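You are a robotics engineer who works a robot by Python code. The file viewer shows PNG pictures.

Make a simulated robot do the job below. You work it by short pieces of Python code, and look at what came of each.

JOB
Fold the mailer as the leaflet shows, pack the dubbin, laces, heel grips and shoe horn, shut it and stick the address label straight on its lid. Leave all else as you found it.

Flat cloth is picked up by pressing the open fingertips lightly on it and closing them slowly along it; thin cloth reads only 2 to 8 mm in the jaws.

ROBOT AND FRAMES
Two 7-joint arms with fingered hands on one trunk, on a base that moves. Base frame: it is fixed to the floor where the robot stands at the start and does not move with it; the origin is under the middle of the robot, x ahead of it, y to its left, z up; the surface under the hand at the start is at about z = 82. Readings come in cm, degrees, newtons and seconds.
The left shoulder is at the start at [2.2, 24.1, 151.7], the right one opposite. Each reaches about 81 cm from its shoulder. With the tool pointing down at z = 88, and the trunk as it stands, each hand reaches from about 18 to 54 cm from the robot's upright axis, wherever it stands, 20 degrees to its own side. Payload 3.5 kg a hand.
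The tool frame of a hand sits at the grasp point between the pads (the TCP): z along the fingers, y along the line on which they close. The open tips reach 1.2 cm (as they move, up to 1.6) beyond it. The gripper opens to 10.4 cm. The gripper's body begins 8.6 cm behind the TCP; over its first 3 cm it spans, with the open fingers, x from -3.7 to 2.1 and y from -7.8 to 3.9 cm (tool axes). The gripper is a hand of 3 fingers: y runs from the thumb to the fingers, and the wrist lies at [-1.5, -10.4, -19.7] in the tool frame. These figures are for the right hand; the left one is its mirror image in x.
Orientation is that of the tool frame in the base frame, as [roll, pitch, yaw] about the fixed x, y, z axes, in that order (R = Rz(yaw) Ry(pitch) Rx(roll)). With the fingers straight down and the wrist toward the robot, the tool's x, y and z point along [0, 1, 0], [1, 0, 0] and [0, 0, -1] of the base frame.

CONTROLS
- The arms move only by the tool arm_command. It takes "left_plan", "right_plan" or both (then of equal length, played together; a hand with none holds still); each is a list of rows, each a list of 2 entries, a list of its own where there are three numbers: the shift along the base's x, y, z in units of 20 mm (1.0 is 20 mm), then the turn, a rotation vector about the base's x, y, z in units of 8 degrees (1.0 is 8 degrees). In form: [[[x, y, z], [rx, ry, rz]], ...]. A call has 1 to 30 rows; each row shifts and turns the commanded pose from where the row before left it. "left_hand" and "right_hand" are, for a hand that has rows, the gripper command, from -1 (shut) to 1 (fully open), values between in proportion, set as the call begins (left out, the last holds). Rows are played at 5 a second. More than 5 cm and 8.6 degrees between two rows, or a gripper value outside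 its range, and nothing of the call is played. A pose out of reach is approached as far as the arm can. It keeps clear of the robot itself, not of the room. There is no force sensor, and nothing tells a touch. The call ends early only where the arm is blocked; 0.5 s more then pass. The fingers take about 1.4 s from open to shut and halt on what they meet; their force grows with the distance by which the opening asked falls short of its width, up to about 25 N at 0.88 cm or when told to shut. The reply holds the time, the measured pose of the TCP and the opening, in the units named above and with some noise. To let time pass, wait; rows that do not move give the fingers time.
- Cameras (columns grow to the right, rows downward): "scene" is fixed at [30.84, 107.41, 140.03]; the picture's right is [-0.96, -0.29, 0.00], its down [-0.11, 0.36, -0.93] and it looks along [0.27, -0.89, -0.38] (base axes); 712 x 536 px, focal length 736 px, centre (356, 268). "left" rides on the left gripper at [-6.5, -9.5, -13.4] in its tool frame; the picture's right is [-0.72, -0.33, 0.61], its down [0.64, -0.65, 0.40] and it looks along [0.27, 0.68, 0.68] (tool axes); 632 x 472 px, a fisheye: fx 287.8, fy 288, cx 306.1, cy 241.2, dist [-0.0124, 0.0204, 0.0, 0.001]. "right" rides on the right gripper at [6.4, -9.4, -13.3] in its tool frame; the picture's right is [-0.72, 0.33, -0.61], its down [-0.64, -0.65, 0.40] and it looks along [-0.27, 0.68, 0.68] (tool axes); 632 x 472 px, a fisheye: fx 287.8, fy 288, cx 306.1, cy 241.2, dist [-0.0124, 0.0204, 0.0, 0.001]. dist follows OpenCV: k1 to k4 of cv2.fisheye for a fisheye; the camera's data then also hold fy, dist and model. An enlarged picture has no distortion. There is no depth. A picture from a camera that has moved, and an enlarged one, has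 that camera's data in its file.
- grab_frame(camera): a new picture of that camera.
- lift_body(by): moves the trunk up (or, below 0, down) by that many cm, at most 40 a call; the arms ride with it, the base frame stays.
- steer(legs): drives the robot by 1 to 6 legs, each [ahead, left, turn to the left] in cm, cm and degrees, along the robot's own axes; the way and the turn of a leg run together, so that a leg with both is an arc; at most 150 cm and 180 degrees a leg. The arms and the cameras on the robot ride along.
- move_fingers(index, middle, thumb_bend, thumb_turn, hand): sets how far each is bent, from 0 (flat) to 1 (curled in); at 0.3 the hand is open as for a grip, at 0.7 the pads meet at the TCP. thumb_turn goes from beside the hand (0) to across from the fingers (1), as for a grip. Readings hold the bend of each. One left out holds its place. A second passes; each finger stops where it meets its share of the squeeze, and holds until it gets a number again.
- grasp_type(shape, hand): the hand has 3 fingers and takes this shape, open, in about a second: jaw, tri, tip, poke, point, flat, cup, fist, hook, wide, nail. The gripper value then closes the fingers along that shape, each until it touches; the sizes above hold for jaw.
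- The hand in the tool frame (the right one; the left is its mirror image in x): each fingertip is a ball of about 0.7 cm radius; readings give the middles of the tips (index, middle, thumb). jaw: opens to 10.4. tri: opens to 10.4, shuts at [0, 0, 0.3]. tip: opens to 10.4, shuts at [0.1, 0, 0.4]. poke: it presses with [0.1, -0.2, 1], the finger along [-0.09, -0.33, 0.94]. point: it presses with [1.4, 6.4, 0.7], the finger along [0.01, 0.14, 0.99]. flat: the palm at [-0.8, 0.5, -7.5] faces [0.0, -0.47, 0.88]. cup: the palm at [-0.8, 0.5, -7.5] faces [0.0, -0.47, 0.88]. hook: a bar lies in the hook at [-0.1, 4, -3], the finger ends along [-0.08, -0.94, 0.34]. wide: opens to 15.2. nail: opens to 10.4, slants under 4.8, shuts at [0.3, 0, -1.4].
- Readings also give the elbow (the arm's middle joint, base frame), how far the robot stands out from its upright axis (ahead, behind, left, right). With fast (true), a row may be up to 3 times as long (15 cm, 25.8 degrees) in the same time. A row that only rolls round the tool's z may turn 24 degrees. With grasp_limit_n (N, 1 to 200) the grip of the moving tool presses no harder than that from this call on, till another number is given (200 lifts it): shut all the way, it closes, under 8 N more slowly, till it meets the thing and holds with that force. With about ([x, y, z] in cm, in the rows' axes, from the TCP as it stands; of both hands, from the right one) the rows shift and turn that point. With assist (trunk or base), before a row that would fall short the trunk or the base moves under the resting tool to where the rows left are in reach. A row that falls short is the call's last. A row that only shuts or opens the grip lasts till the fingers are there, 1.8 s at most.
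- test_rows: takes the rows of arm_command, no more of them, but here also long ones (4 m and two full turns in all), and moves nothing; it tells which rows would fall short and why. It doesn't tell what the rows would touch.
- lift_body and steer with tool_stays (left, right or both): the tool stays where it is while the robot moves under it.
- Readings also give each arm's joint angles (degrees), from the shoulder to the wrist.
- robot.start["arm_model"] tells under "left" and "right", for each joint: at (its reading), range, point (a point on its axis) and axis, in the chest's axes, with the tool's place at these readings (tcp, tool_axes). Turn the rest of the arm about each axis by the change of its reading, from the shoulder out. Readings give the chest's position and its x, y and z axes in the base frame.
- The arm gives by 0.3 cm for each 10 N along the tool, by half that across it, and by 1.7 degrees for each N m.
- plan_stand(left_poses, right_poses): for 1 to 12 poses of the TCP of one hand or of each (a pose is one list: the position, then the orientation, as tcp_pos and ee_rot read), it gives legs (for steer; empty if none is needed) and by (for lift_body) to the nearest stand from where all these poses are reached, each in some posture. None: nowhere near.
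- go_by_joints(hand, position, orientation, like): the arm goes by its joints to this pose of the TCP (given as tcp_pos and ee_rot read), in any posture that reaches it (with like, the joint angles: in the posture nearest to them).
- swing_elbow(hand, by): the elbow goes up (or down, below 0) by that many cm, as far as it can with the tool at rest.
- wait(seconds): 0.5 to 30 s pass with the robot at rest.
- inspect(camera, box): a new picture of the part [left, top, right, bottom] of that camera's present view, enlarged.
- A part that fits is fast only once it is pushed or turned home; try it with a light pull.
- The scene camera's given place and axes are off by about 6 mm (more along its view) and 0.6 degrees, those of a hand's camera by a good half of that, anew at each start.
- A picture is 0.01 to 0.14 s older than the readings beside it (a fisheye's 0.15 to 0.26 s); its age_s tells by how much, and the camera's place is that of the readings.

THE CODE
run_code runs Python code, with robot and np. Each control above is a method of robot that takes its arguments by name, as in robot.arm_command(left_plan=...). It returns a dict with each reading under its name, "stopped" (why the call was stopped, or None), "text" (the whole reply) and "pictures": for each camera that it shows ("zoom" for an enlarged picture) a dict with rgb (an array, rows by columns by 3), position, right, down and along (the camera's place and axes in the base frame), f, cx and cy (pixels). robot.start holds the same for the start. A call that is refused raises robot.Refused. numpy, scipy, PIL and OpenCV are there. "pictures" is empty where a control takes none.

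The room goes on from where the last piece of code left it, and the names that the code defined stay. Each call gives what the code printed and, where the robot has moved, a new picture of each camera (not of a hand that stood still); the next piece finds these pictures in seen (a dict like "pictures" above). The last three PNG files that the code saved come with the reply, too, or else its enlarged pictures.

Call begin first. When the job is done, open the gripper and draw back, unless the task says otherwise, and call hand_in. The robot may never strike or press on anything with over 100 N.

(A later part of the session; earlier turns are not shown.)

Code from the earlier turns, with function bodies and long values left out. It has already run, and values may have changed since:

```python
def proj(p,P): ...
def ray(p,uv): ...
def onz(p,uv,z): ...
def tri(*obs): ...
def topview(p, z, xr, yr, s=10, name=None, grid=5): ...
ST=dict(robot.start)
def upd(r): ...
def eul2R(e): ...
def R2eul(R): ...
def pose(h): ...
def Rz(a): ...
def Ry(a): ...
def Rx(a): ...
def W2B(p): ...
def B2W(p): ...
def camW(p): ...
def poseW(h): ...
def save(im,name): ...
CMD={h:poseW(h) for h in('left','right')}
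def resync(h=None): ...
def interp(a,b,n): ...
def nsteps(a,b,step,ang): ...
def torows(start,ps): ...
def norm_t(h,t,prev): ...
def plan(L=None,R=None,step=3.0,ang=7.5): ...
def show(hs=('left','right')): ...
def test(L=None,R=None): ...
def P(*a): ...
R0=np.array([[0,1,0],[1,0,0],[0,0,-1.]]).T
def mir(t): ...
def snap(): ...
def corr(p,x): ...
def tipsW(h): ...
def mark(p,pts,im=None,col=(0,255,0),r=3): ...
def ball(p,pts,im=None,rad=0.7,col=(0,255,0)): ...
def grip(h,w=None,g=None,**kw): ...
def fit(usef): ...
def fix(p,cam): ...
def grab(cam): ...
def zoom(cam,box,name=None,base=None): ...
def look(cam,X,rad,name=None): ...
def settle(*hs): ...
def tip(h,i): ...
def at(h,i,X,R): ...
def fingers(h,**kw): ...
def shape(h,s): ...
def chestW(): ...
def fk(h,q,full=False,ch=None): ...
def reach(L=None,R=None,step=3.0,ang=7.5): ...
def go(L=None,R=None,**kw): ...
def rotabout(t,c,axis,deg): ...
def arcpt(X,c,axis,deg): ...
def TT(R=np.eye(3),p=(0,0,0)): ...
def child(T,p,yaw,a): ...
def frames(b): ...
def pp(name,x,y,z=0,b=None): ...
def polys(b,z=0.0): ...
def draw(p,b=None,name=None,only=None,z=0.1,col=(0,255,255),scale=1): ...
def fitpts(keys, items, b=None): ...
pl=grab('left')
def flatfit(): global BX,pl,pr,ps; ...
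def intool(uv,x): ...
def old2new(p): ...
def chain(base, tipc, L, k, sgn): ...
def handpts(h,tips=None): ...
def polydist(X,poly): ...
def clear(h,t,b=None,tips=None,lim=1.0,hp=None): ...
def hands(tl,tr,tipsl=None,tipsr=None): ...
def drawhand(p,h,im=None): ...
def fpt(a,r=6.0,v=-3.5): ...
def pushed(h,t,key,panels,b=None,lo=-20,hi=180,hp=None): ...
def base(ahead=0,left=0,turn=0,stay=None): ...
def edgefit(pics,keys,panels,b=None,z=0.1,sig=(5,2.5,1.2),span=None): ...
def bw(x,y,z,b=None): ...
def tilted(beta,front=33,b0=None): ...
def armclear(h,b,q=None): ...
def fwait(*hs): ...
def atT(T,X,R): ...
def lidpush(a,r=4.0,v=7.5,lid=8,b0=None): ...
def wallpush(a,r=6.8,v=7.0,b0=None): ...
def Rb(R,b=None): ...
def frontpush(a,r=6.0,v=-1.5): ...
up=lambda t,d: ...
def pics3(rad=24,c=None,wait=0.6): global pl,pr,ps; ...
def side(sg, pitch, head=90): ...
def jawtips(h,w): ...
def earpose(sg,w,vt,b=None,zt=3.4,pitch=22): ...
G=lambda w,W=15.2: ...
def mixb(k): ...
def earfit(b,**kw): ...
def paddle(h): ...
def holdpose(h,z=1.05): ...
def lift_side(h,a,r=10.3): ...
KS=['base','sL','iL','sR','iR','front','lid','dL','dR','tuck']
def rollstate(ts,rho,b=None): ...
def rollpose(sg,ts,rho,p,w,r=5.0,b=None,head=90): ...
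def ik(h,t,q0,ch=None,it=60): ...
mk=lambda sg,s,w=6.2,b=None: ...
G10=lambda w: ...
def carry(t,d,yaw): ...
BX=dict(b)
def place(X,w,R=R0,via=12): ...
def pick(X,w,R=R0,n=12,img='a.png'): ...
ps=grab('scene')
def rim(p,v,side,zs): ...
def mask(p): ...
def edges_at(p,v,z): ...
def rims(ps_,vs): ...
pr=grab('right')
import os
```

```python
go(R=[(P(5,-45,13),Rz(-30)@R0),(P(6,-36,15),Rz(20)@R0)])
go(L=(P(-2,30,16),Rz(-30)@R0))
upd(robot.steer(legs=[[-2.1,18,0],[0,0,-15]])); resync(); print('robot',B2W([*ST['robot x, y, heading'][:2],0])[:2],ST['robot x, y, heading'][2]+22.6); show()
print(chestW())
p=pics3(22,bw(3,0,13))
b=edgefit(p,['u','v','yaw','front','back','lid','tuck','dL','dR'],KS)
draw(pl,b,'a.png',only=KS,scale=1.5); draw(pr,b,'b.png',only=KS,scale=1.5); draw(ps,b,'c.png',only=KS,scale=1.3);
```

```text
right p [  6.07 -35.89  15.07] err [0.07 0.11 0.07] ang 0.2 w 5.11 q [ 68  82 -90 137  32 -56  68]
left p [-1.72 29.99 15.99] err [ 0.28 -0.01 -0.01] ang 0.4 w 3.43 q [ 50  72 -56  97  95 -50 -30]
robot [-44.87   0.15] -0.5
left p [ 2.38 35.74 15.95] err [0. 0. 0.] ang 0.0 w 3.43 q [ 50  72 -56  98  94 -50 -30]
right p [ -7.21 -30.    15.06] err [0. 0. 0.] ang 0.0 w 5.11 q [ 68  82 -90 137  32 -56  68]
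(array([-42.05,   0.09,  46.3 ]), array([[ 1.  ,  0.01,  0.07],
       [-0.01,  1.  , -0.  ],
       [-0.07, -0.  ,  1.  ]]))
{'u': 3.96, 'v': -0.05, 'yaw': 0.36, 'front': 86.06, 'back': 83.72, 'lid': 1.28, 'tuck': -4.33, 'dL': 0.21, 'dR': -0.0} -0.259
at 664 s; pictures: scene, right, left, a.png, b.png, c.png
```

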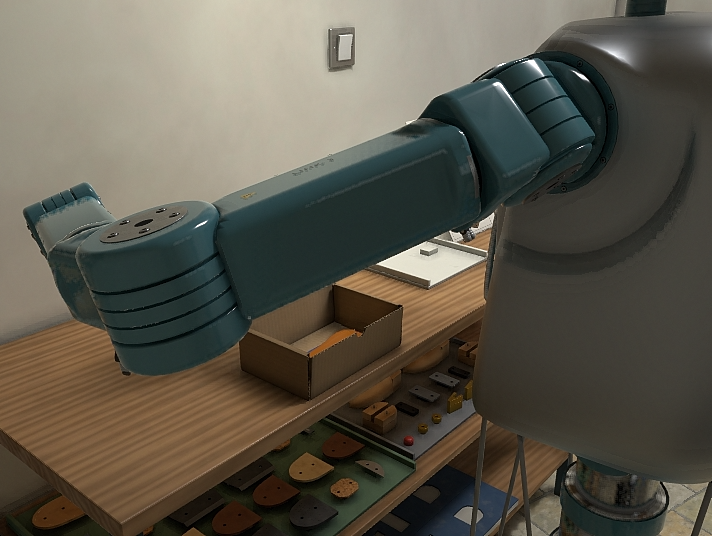

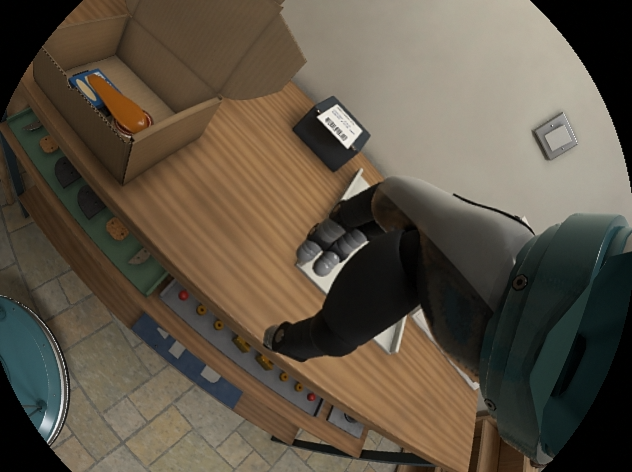

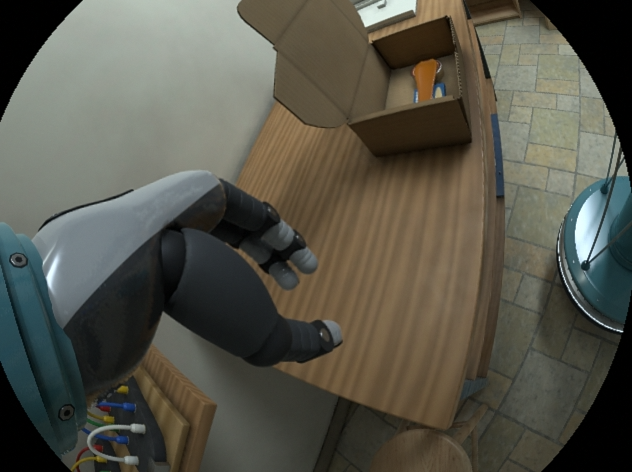

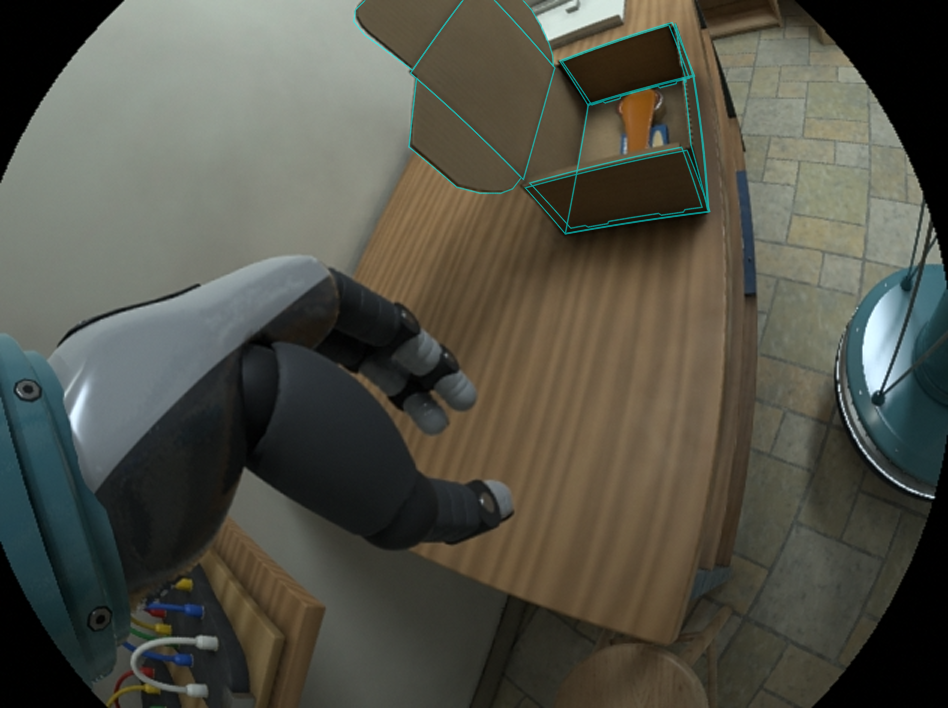

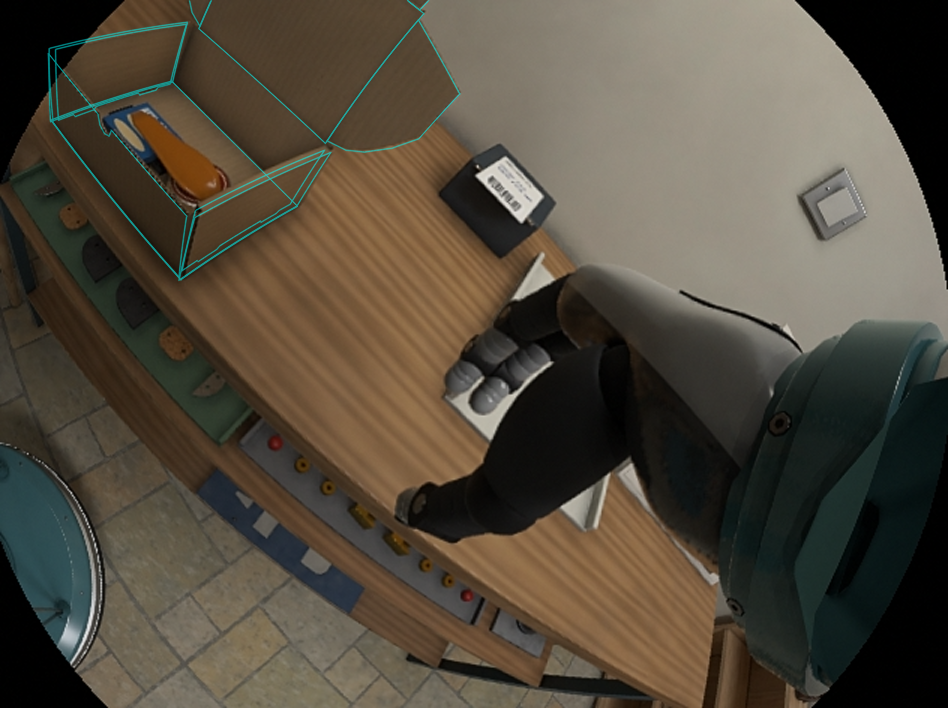

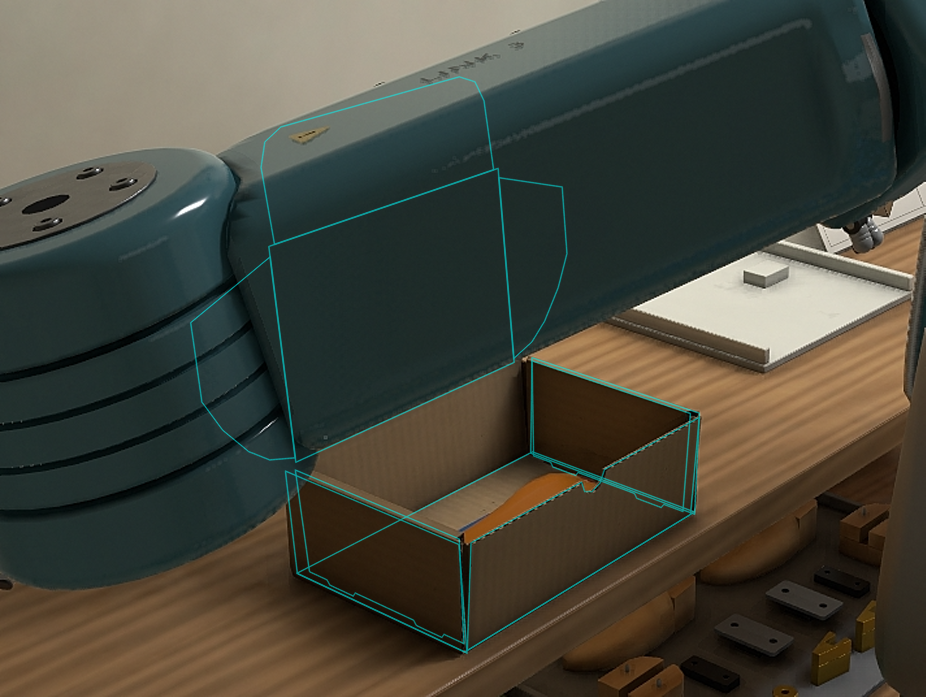

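```python
BX.update({k:b[k] for k in ('u','v','yaw','front','back','lid')}); BX['tuck']=-1
Rh=Rb(Rz(-90)@Ry(-12)@R0); TC=P(0,0,0.33)
th=atT(TC,bw(-2,11.2,5.5),Rh)
print(clear('left',th,tips=jawtips('left',3.4),lim=1.5), reach([up(th,(0,0,8)),th],None)[:150])
def tuckpose(tau,y=0,hd=0,d=5.3):
    b=dict(BX); b['tuck']=tau; b['lid']=BX['lid']+10*min(tau/45,1)
    pitch=10+tau/110*88
    return atT(TC,pp('tuck',d,y,0,b),Rb(Ry(-pitch)@R0)),b
path=[tuckpose(t)[0] for t in range(0,111,10)]
pre=[(P(-4,-18,26),Rz(10)@Ry(-10)@R0),up(path[0],(-6,0,5)),up(path[0],(-0.6,0,3.5))]
print(reach(None,pre+path)[:600])
for t in (0,30,60,90,110):
    tt,bb=tuckpose(t); print(t,tt[0],clear('right',tt,bb,tips=jawtips('right',0.3),lim=1.5),hands(th,tt,jawtips('left',1),jawtips('right',0.3)))
```

```text
{'eFL': ('i3', 1.3), 'sL': ('t3', 1.1), 'iL': ('i3', 1.3)} every row is in reach
left fingertips at the last pose, as now bent (base frame): [[68.2, 17.4, 88.0], [69.8, 16.7, 88.0], [70.6, 21.6, 87.0]]
right hand would fall short: row 4, 5 (row 4: joint 4 at its end (1 is at the shoulder); short by 1.8 cm and 1.0 degrees; another posture of the arm reaches the last pose; with assist the robot looks for a place from which the rows are in reach)
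right fingertips at the last pose, as now bent (base frame): [[68.9, 8.3, 104.3], [68.3, 6.7, 104.3], [69.5, 7.4, 97.6]]
0 [13.54  0.01 26.89] {'tuck': ('t3', -0.1)} ('palm', 't3', 16.6)
30 [ 8.55 -0.02 26.12] {'tuck': ('t3', -0.0)} ('palm', 't3', 14.0)
60 [ 5.62 -0.04 23.7 ] {'tuck': ('t3', -0.0)} ('m1', 't2', 11.4)
90 [ 5.1  -0.04 20.87] {'tuck': ('t3', -0.1)} ('palm', 'cam', 7.8)
110 [ 5.58 -0.04 19.  ] {'front': ('cam', 0.5), 'tuck': ('t3', -0.1)} ('i1', 'cam', 5.1)
at 664 s; pictures: scene
```

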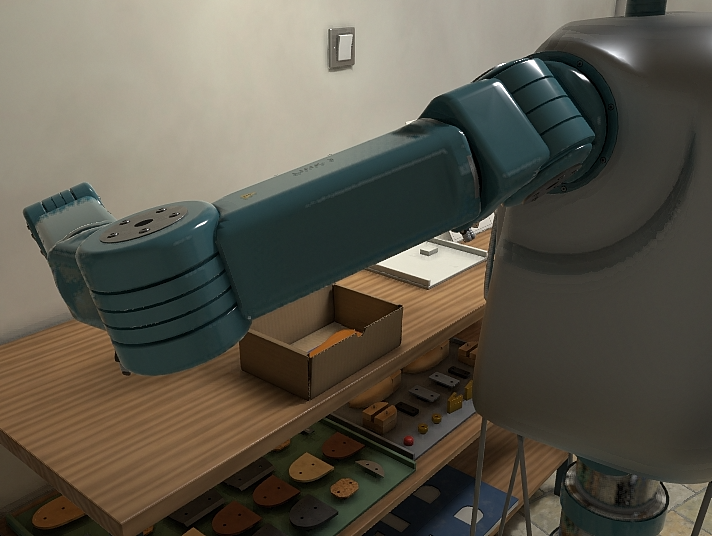

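```python
def tuckpose(tau,y=0,sw=25,d=5.7):
    b=dict(BX); b['tuck']=tau; b['lid']=BX['lid']+np.interp(tau,[0,40,80,110],[0,9,9,5])
    pitch=np.interp(tau,[0,40,80,110],[8,42,75,90])
    R=Rb(Ry(-pitch)@Rx(sw)@R0)
    return atT(TC,pp('tuck',d,y,0,b),R),b
path=[tuckpose(t)[0] for t in range(0,111,10)]
print(path[0][1][:,2])
pre=[(P(4,-26,22),Rz(10)@Ry(-8)@Rx(15)@R0),up(path[0],(-5,-12,5)),up(path[0],(-0.3,-1,3.5))]
s=reach(None,pre+path); print(s[:600])
for t in (0,30,60,90,110):
    tt,bb=tuckpose(t); print(t,tt[0],tt[0]+tt[1]@P(-1.5,-10.4,-19.7),clear('right',tt,bb,tips=jawtips('right',0.3),lim=2.5),hands(th,tt,jawtips('left',1),jawtips('right',0.3)))
for t in pre: print(clear('right',t,tips=jawtips('right',4),lim=3))
```

```text
[ 0.12  0.42 -0.9 ]
every row is in reach
right fingertips at the last pose, as now bent (base frame): [[69.7, 7.9, 104.6], [69.8, 6.2, 104.6], [69.7, 7.4, 97.9]]
0 [13.59 -0.13 27.26] [ 0.96 -9.89 42.86] {'tuck': ('i3', -0.1)} ('palm', 't3', 16.9)
30 [ 8.33 -0.16 26.43] [-9.78 -9.96 35.05] {'tuck': ('t3', -0.0)} ('palm', 't3', 14.2)
60 [ 5.57 -0.18 23.96] [-14.48  -9.99  24.09] {'tuck': ('m3', -0.0)} ('m1', 't3', 11.9)
90 [ 5.29 -0.18 21.11] [-13.42  -9.98  13.86] {'tuck': ('m3', -0.1)} ('m1', 't2', 10.0)
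110 [ 6.27 -0.17 19.39] [-10.89  -9.97   8.99] {'front': ('wrist', 1.7), 'tuck': ('m3', -0.2), 'eFR': ('wrist', 2.4)} ('m1', 't2', 9.2)
{}
{}
{'tuck': ('m3', 2.4)}
at 664 s; pictures: scene
```

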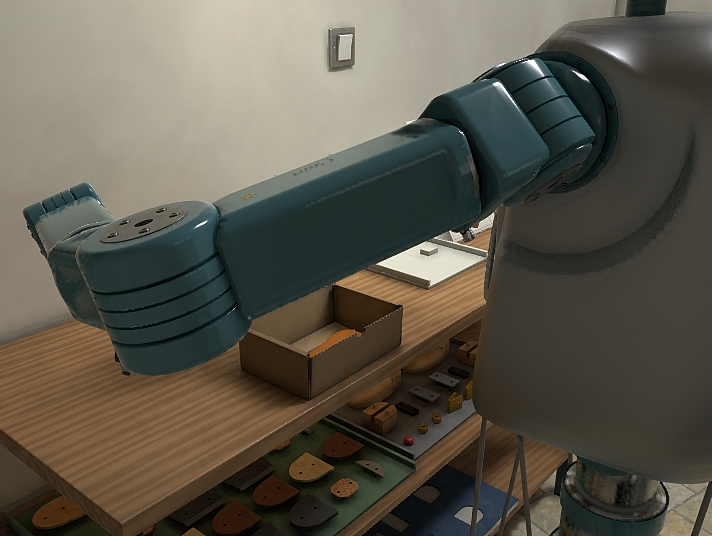

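```python
go(L=[up(th,(0,3,8)),up(th,(0,0,4.5))],R=pre[:2],gr=G10(4.0)); go(R=pre[2]); settle('left','right')
go(L=th,R=path[0],step=1.0)
p=pics3(22,bw(3,0,15))
b=edgefit(p,['u','v','yaw','back','lid','tuck'],KS)
look('left',bw(-2,11.2,6),6,'a.png'); look('right',pp('tuck',5.7,0),6,'b.png'); draw(ps,b,'c.png',only=KS);
```

```text
left p [ 1.83 11.12 10.33] err [-0.06 -0.09  0.01] ang 0.1 w 3.43 q [ 52  38 -60  84 101 -61 -64]
right p [  8.55 -12.16  32.28] err [-0.05 -0.03  0.02] ang 0.2 w 3.94 q [ 86  50 -77 115  55 -59  77]
right p [13.11 -1.3  30.78] err [-0.19 -0.17  0.02] ang 0.2 w 3.94 q [ 86  28 -79  97  48 -61  82]
left p [ 1.94 11.28 10.35] err [0.06 0.07 0.03] ang 0.3 w 3.43 q [ 52  38 -59  83 101 -61 -65]
right p [13.58 -1.08 30.75] err [ 0.28  0.05 -0.01] ang 0.2 w 3.94 q [ 86  27 -79  96  48 -61  81]
left p [ 1.95 11.26  5.85] err [0.06 0.05 0.03] ang 0.3 w 3.43 q [ 48  34 -59  76 101 -59 -72]
right p [13.88 -0.06 27.24] err [ 0.28  0.07 -0.02] ang 0.2 w 3.94 q [ 82  25 -80  94  42 -58  83]
{'u': 3.88, 'v': 0.1, 'yaw': 0.39, 'back': 86.48, 'lid': -2.13, 'tuck': -1.2} -0.213
at 672 s; pictures: scene, right, left, a.png, b.png, c.png
```

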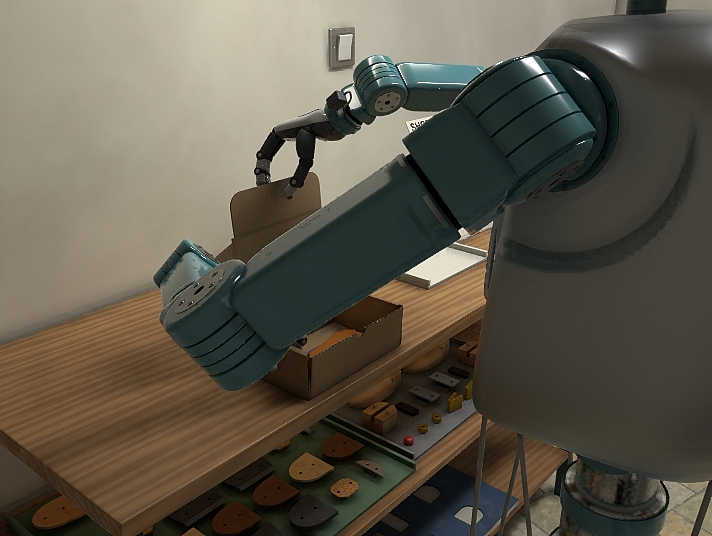

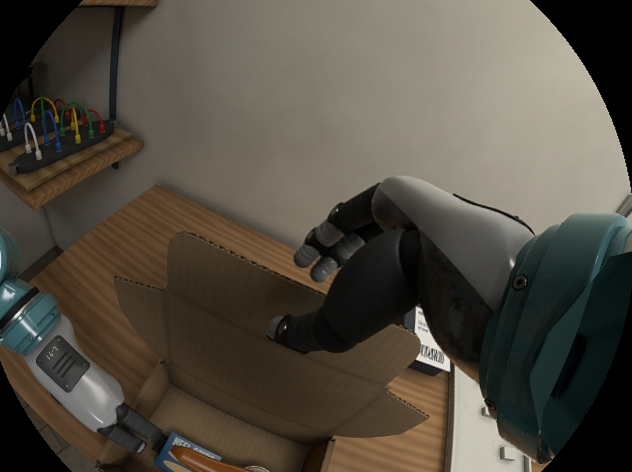

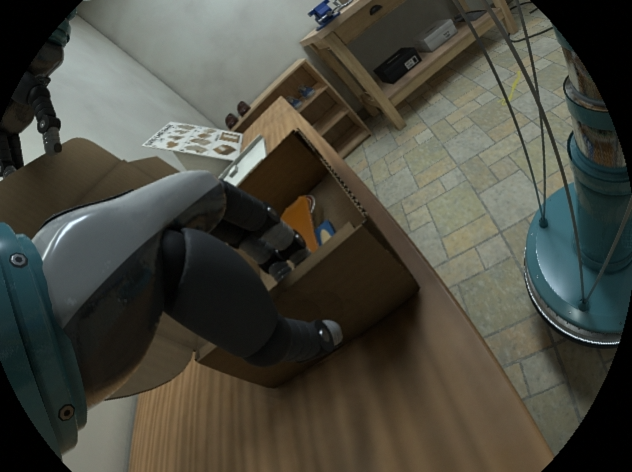

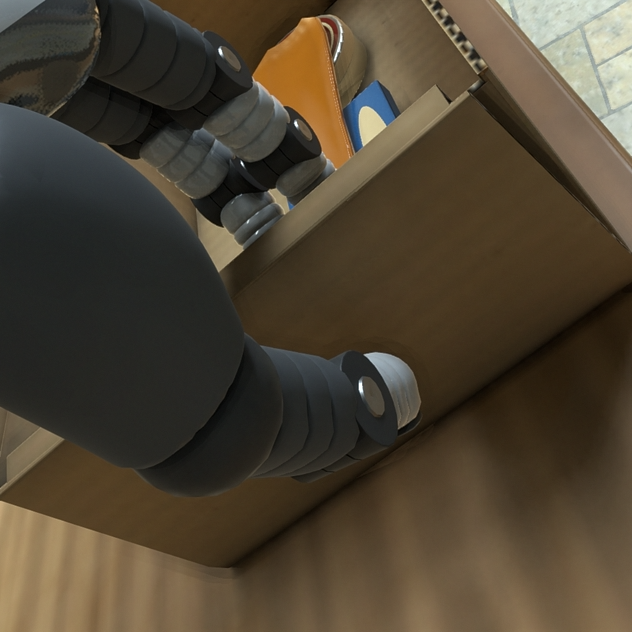

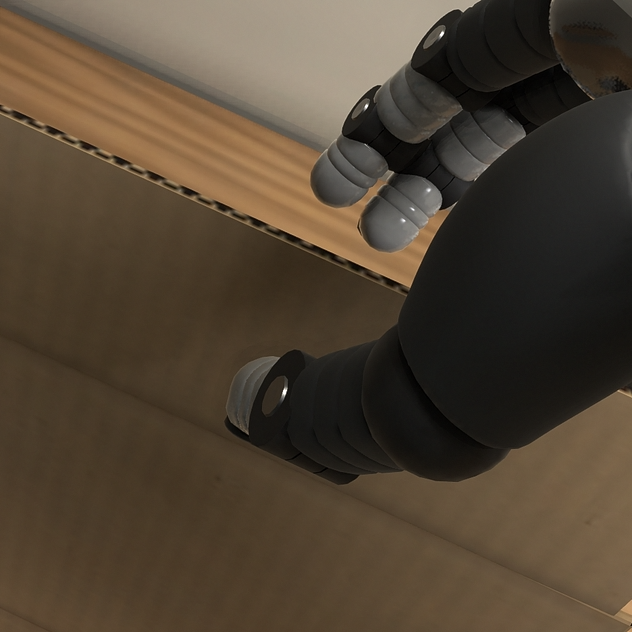

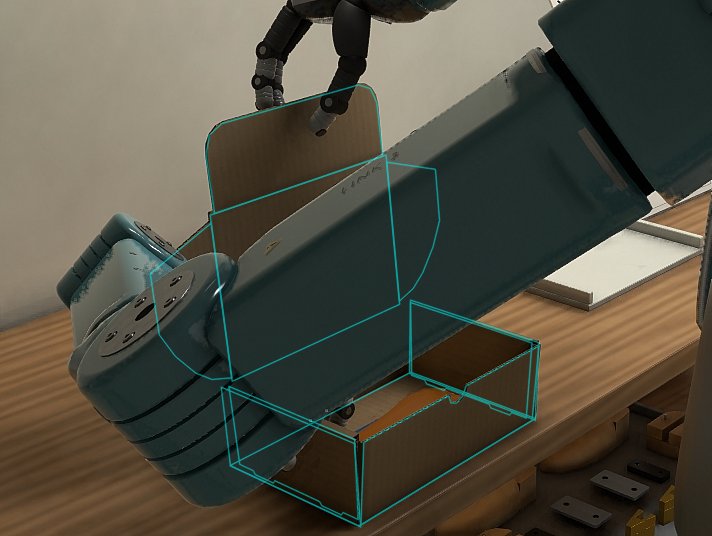

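```python
grip('left',g=-1,grasp_limit_n=14); grip('right',g=-1,grasp_limit_n=20); fwait('left','right')
go(R=[tuckpose(t)[0] for t in range(5,51,5)],step=1.0,ang=5)
p=pics3(22,bw(3,0,15))
b=edgefit(p,['u','v','yaw','back','lid','tuck'],KS,b=tuckpose(50)[1])
draw(pr,b,'a.png',only=KS,scale=1.3); look('left',pp('tuck',0,0),14,'b.png'); draw(ps,b,'c.png',only=KS);
```

```text
left w 0.66 tips [[-0.63, 1.0, 0.37], [1.16, 1.0, 0.22], [0.0, -0.91, 0.23]] bend [0.68, 0.68, 0.68, 1.0]
right w 0.0 tips [[0.69, 0.58, 0.38], [-1.11, 0.39, 0.46], [0.13, -0.68, 0.28]] bend [0.7, 0.71, 0.7, 1.0]
left [[-0.51, 0.93, 0.32], [0.99, 1.08, 0.29], [0.0, -0.91, 0.23]] [0.68, 0.68, 0.68, 1.0]
right [[0.69, 0.45, 0.42], [-1.02, 0.38, 0.42], [0.07, -0.75, 0.27]] [0.71, 0.71, 0.7, 1.0]
right p [ 6.04 -0.19 25.73] err [-0.07 -0.02  0.89] ang 1.2 w 0.0 q [ 60  32 -90 118 -36 -66 109]
{'u': 4.02, 'v': 0.05, 'yaw': 0.6, 'back': 87.86, 'lid': 10.57, 'tuck': 48.41} -0.165
at 680 s; pictures: scene, right, left, a.png, b.png, c.png
```

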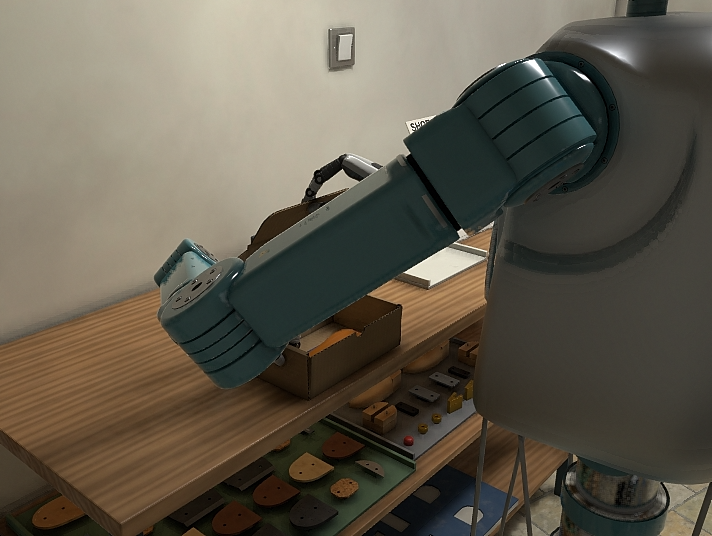

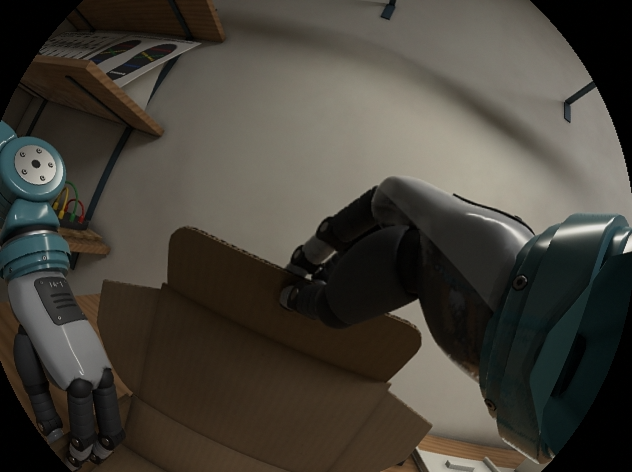

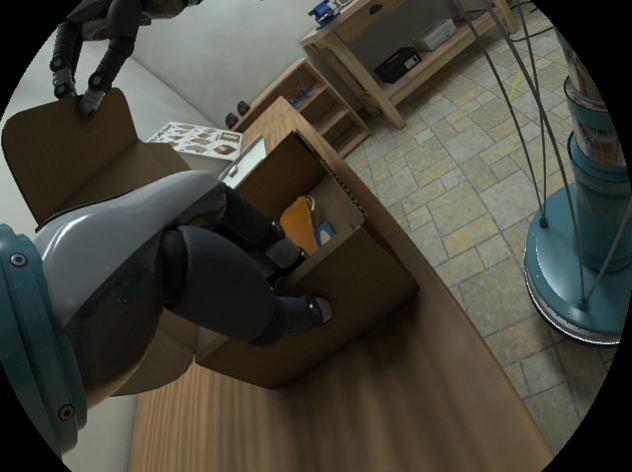

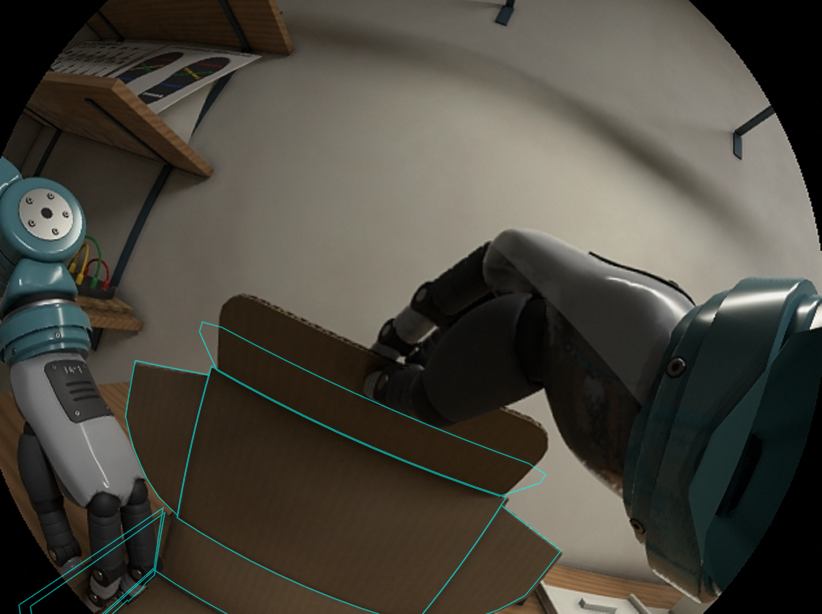

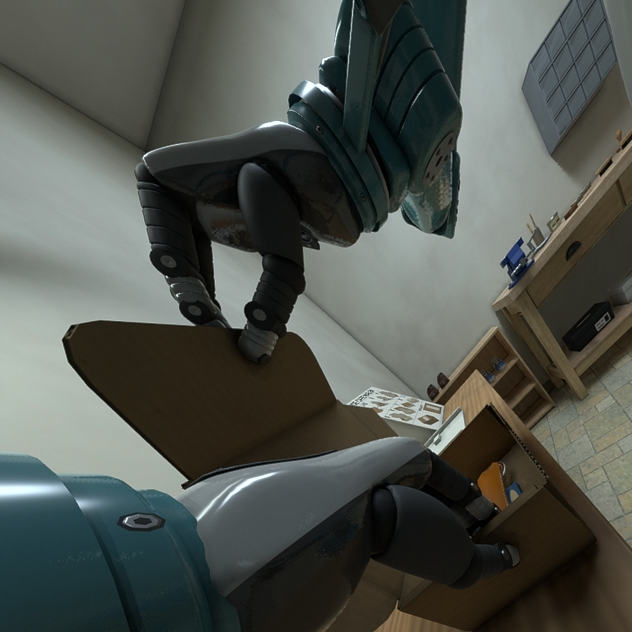

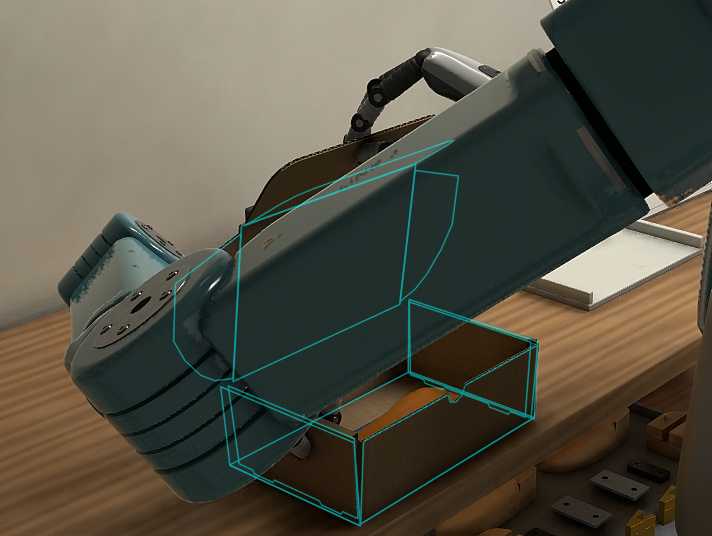

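```python
for t0 in (10,20,30):
    bb=dict(b); bb['tuck']=t0
    b2=edgefit(p,['back','lid','tuck'],['lid','dL','dR','tuck'],b=bb)
    if t0==20: b3=b2
draw(pr,b3,'a.png',only=KS,scale=1.3); z=look('right',poseW('right')[0],4,'b.png'); z2=look('left',poseW('right')[0],5,'c.png')
F=frames(b3)['tuck']; print((tipsW('right')-F[:3,3])@F[:3,:3]); show()
```

```text
{'back': 86.81, 'lid': 13.16, 'tuck': 22.3} -0.244
{'back': 88.04, 'lid': 10.44, 'tuck': 26.56} -0.273
{'back': 87.89, 'lid': 10.65, 'tuck': 26.45} -0.273
[[ 5.69  0.64 -0.56]
 [ 4.99 -0.84 -0.49]
 [ 5.24  0.06  0.72]]
left p [ 1.95 11.2   5.88] err [ 0.06 -0.    0.06] ang 0.2 w 0.62 q [ 50  35 -61  76 102 -58 -72]
right p [ 6.08 -0.16 25.64] err [-0.03  0.01  0.8 ] ang 1.3 w 0.0 q [ 60  32 -90 118 -36 -66 109]
at 680 s; pictures: a.png, b.png, c.png
```

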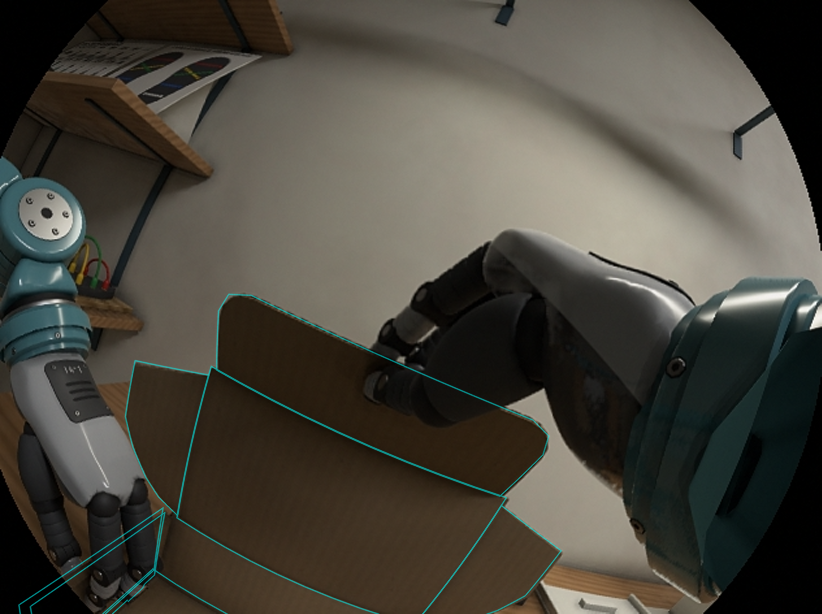

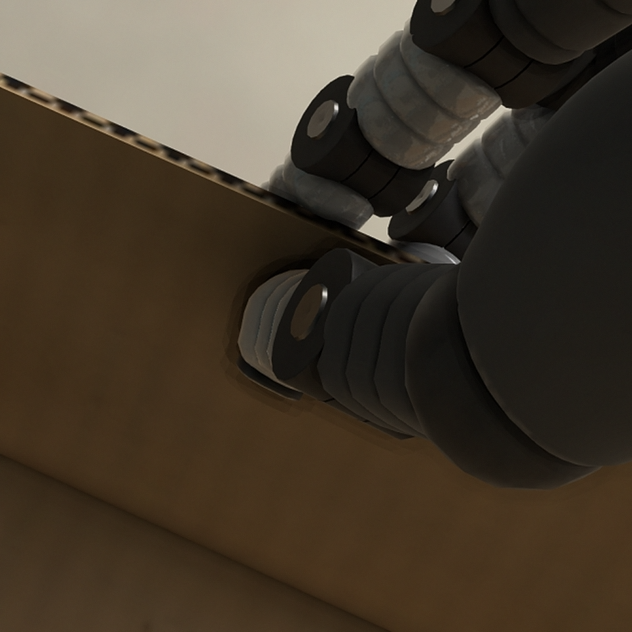

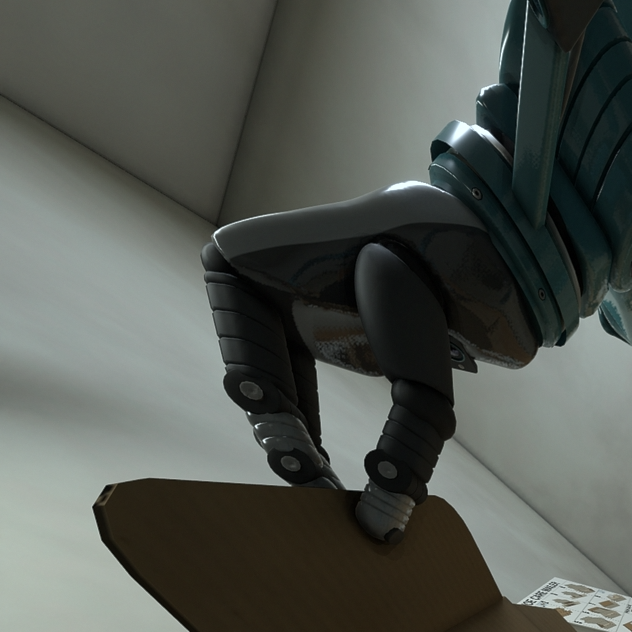

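```python
BX.update(u=3.98,v=0.05,yaw=0.55)
def tuckpose(tau,y=0,sw=25,d=5.3):
    b=dict(BX); b['tuck']=tau; b['back']=87; b['lid']=np.interp(tau,[26,50,80,110],[10,7,5,2])
    pitch=np.interp(tau,[26,50,80,110],[50,54,74,90])
    R=Rb(Ry(-pitch)@Rx(sw)@R0)
    return up(atT(TC,pp('tuck',d,y,0,b),R),(0,0,-np.interp(tau,[26,50,90],[0.8,0.65,0.4]))),b
print(tuckpose(26)[0][0],CMD['right'][0])
go(R=[tuckpose(t)[0] for t in range(35,76,5)],step=1.0,ang=5)
p=pics3(22,bw(3,0,15))
b=edgefit(p,['back','lid','tuck'],['lid','dL','dR','tuck'],b=tuckpose(72)[1])
draw(pr,b,'a.png',only=KS,scale=1.3); look('left',pp('tuck',0,0),14,'b.png'); draw(ps,b,'c.png',only=KS);
F=frames(b)['tuck']; print((tipsW('right')-F[:3,3])@F[:3,:3])
```

```text
[ 6.71 -0.06 25.1 ] [ 6.11 -0.18 24.84]
right p [ 5.53  0.13 22.44] err [0.02 0.2  0.31] ang 1.0 w 0.0 q [ 52  28 -96 102 -72 -69 125]
{'back': 75.96, 'lid': 17.54, 'tuck': 73.64} -0.114
[[ 6.7   0.86 -0.15]
 [ 5.68 -0.94 -0.3 ]
 [ 6.49  0.15  1.08]]
at 683 s; pictures: scene, right, a.png, b.png, c.png
```

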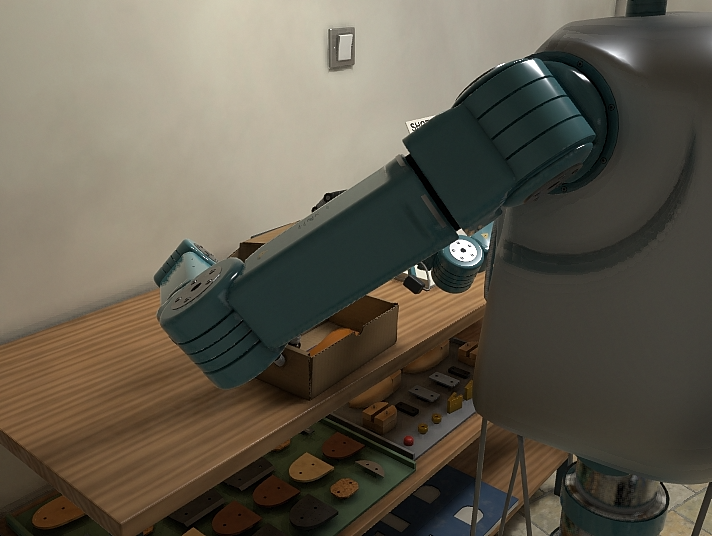

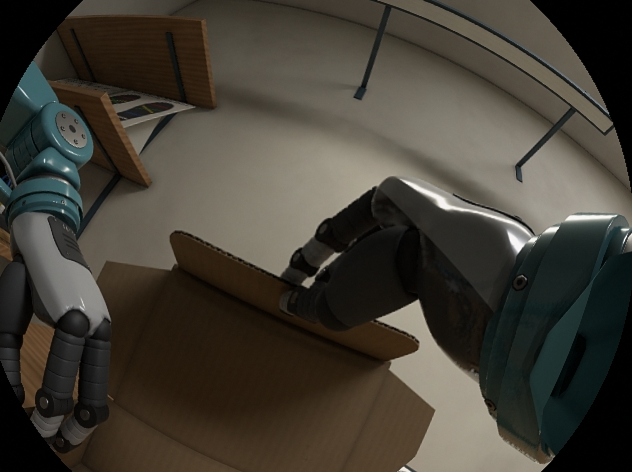

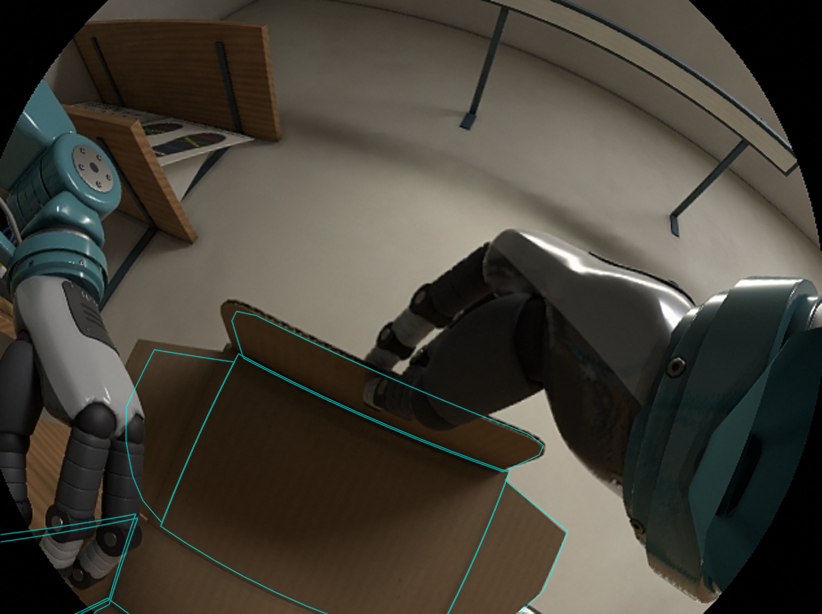

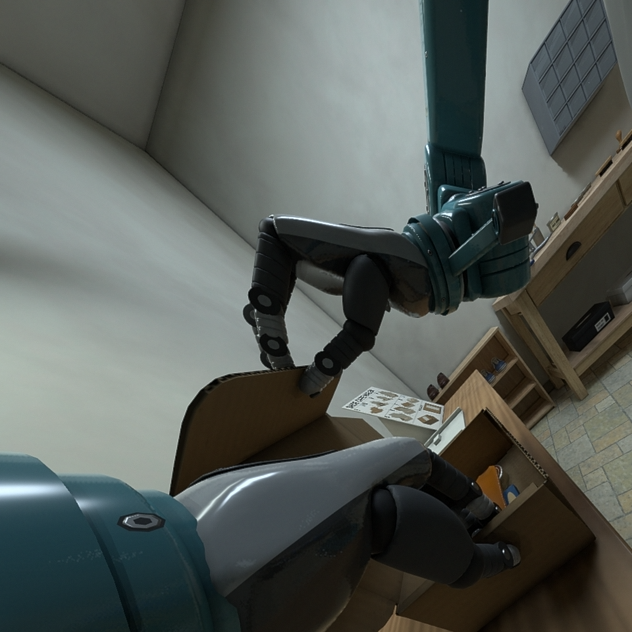

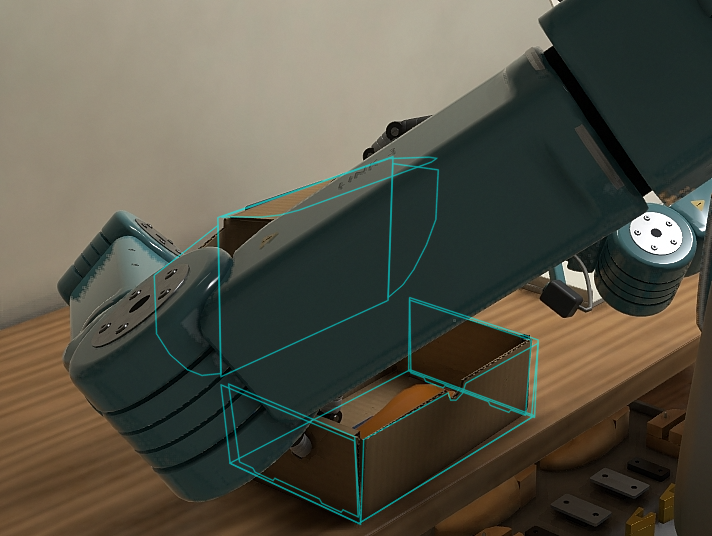

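```python
best=[]
for yw in (1.5,3,4.5):
    bb=tuckpose(70)[1]; bb['yaw']=yw; bb['u']=4+(yw-0.5)*0.19
    best.append(edgefit(p,['u','v','yaw','back','lid','tuck'],KS,b=bb))
b=best[1]
draw(pr,b,'a.png',only=KS,scale=1.3); draw(pl,b,'b.png',only=KS,scale=1.3); draw(ps,b,'c.png',only=KS);
F=frames(b)['tuck']; print((tipsW('right')-F[:3,3])@F[:3,:3])
```

```text
{'u': 4.26, 'v': 0.29, 'yaw': 2.87, 'back': 88.56, 'lid': 2.6, 'tuck': 77.59} -0.189
{'u': 4.26, 'v': 0.31, 'yaw': 2.89, 'back': 88.6, 'lid': 2.55, 'tuck': 77.59} -0.189
{'u': 4.26, 'v': 0.29, 'yaw': 2.88, 'back': 88.54, 'lid': 2.63, 'tuck': 77.57} -0.189
[[ 5.91  0.55 -0.25]
 [ 4.95 -1.29 -0.36]
 [ 5.77 -0.16  0.99]]
at 683 s; pictures: a.png, b.png, c.png
```

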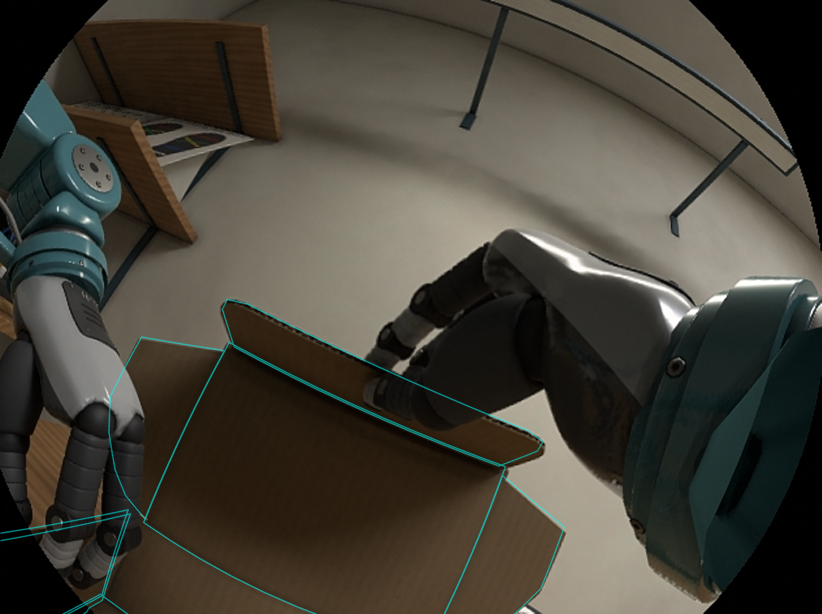

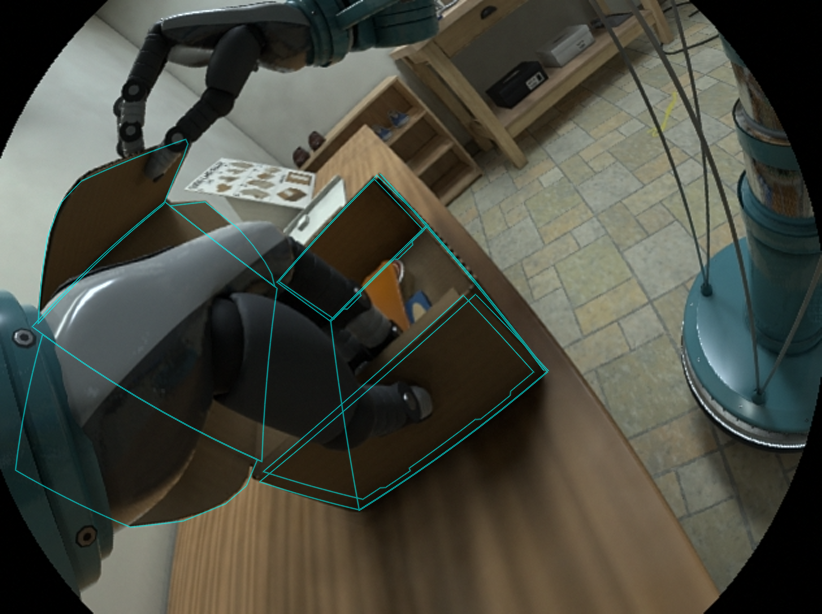

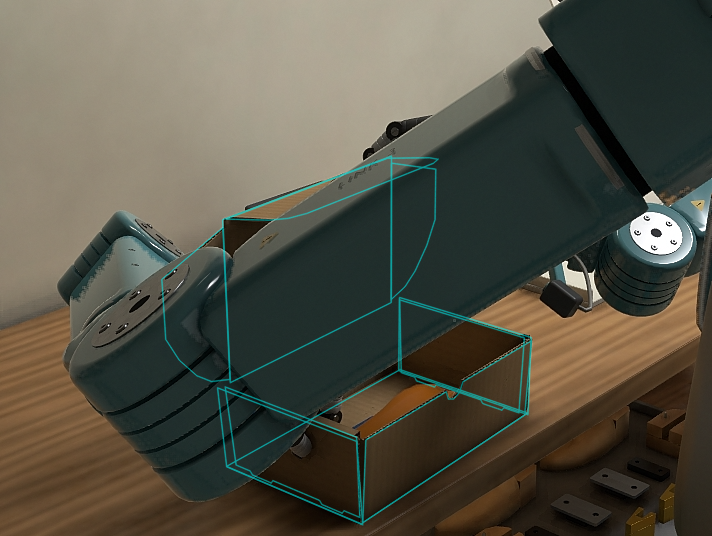

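```python
BX.update(u=4.26,v=0.3,yaw=2.88)
def tuckpose(tau,y=-0.2,sw=25,d=5.6):
    b=dict(BX); b['tuck']=tau; b['back']=88.5; b['lid']=np.interp(tau,[77,110],[2.6,1.0])
    pitch=np.interp(tau,[77,110],[71,88])
    R=Rz(1.0)@Ry(-pitch)@Rx(sw)@R0
    return up(atT(TC,pp('tuck',d,y,0.3,b),R),(0,0,-0.3)),b
print(tuckpose(77.5)[0][0],CMD['right'][0])
for t in (100,110):
    tt,bb=tuckpose(t); print(t,tt[0],clear('right',tt,bb,lim=3))
go(R=[tuckpose(t)[0] for t in range(85,101,5)],step=1.0,ang=5)
p=pics3(22,bw(0,0,13))
b=edgefit(p,['u','v','yaw','back','lid','tuck'],KS,b=tuckpose(100)[1])
draw(pr,b,'a.png',only=KS,scale=1.3); draw(pl,b,'b.png',only=KS,scale=1.3); draw(ps,b,'c.png',only=KS);
F=frames(b)['tuck']; print((tipsW('right')-F[:3,3])@F[:3,:3])
```

```text
[ 5.54  0.03 21.99] [ 5.51 -0.07 22.13]
100 [ 5.87  0.05 19.85] {'tuck': ('i3', -0.7)}
110 [ 6.27  0.07 18.94] {'front': ('wrist', 2.2), 'tuck': ('i3', -0.7)}
right p [ 5.77  0.24 20.4 ] err [-0.1   0.19  0.55] ang 1.5 w 0.0 q [ 50  22 -99  85 -89 -76 136]
{'u': 4.27, 'v': 0.34, 'yaw': 2.94, 'back': 89.53, 'lid': -0.65, 'tuck': 101.09} -0.191
[[ 5.94  0.4  -0.31]
 [ 5.   -0.92 -0.55]
 [ 5.89 -0.15  0.85]]
at 685 s; pictures: scene, right, a.png, b.png, c.png
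```

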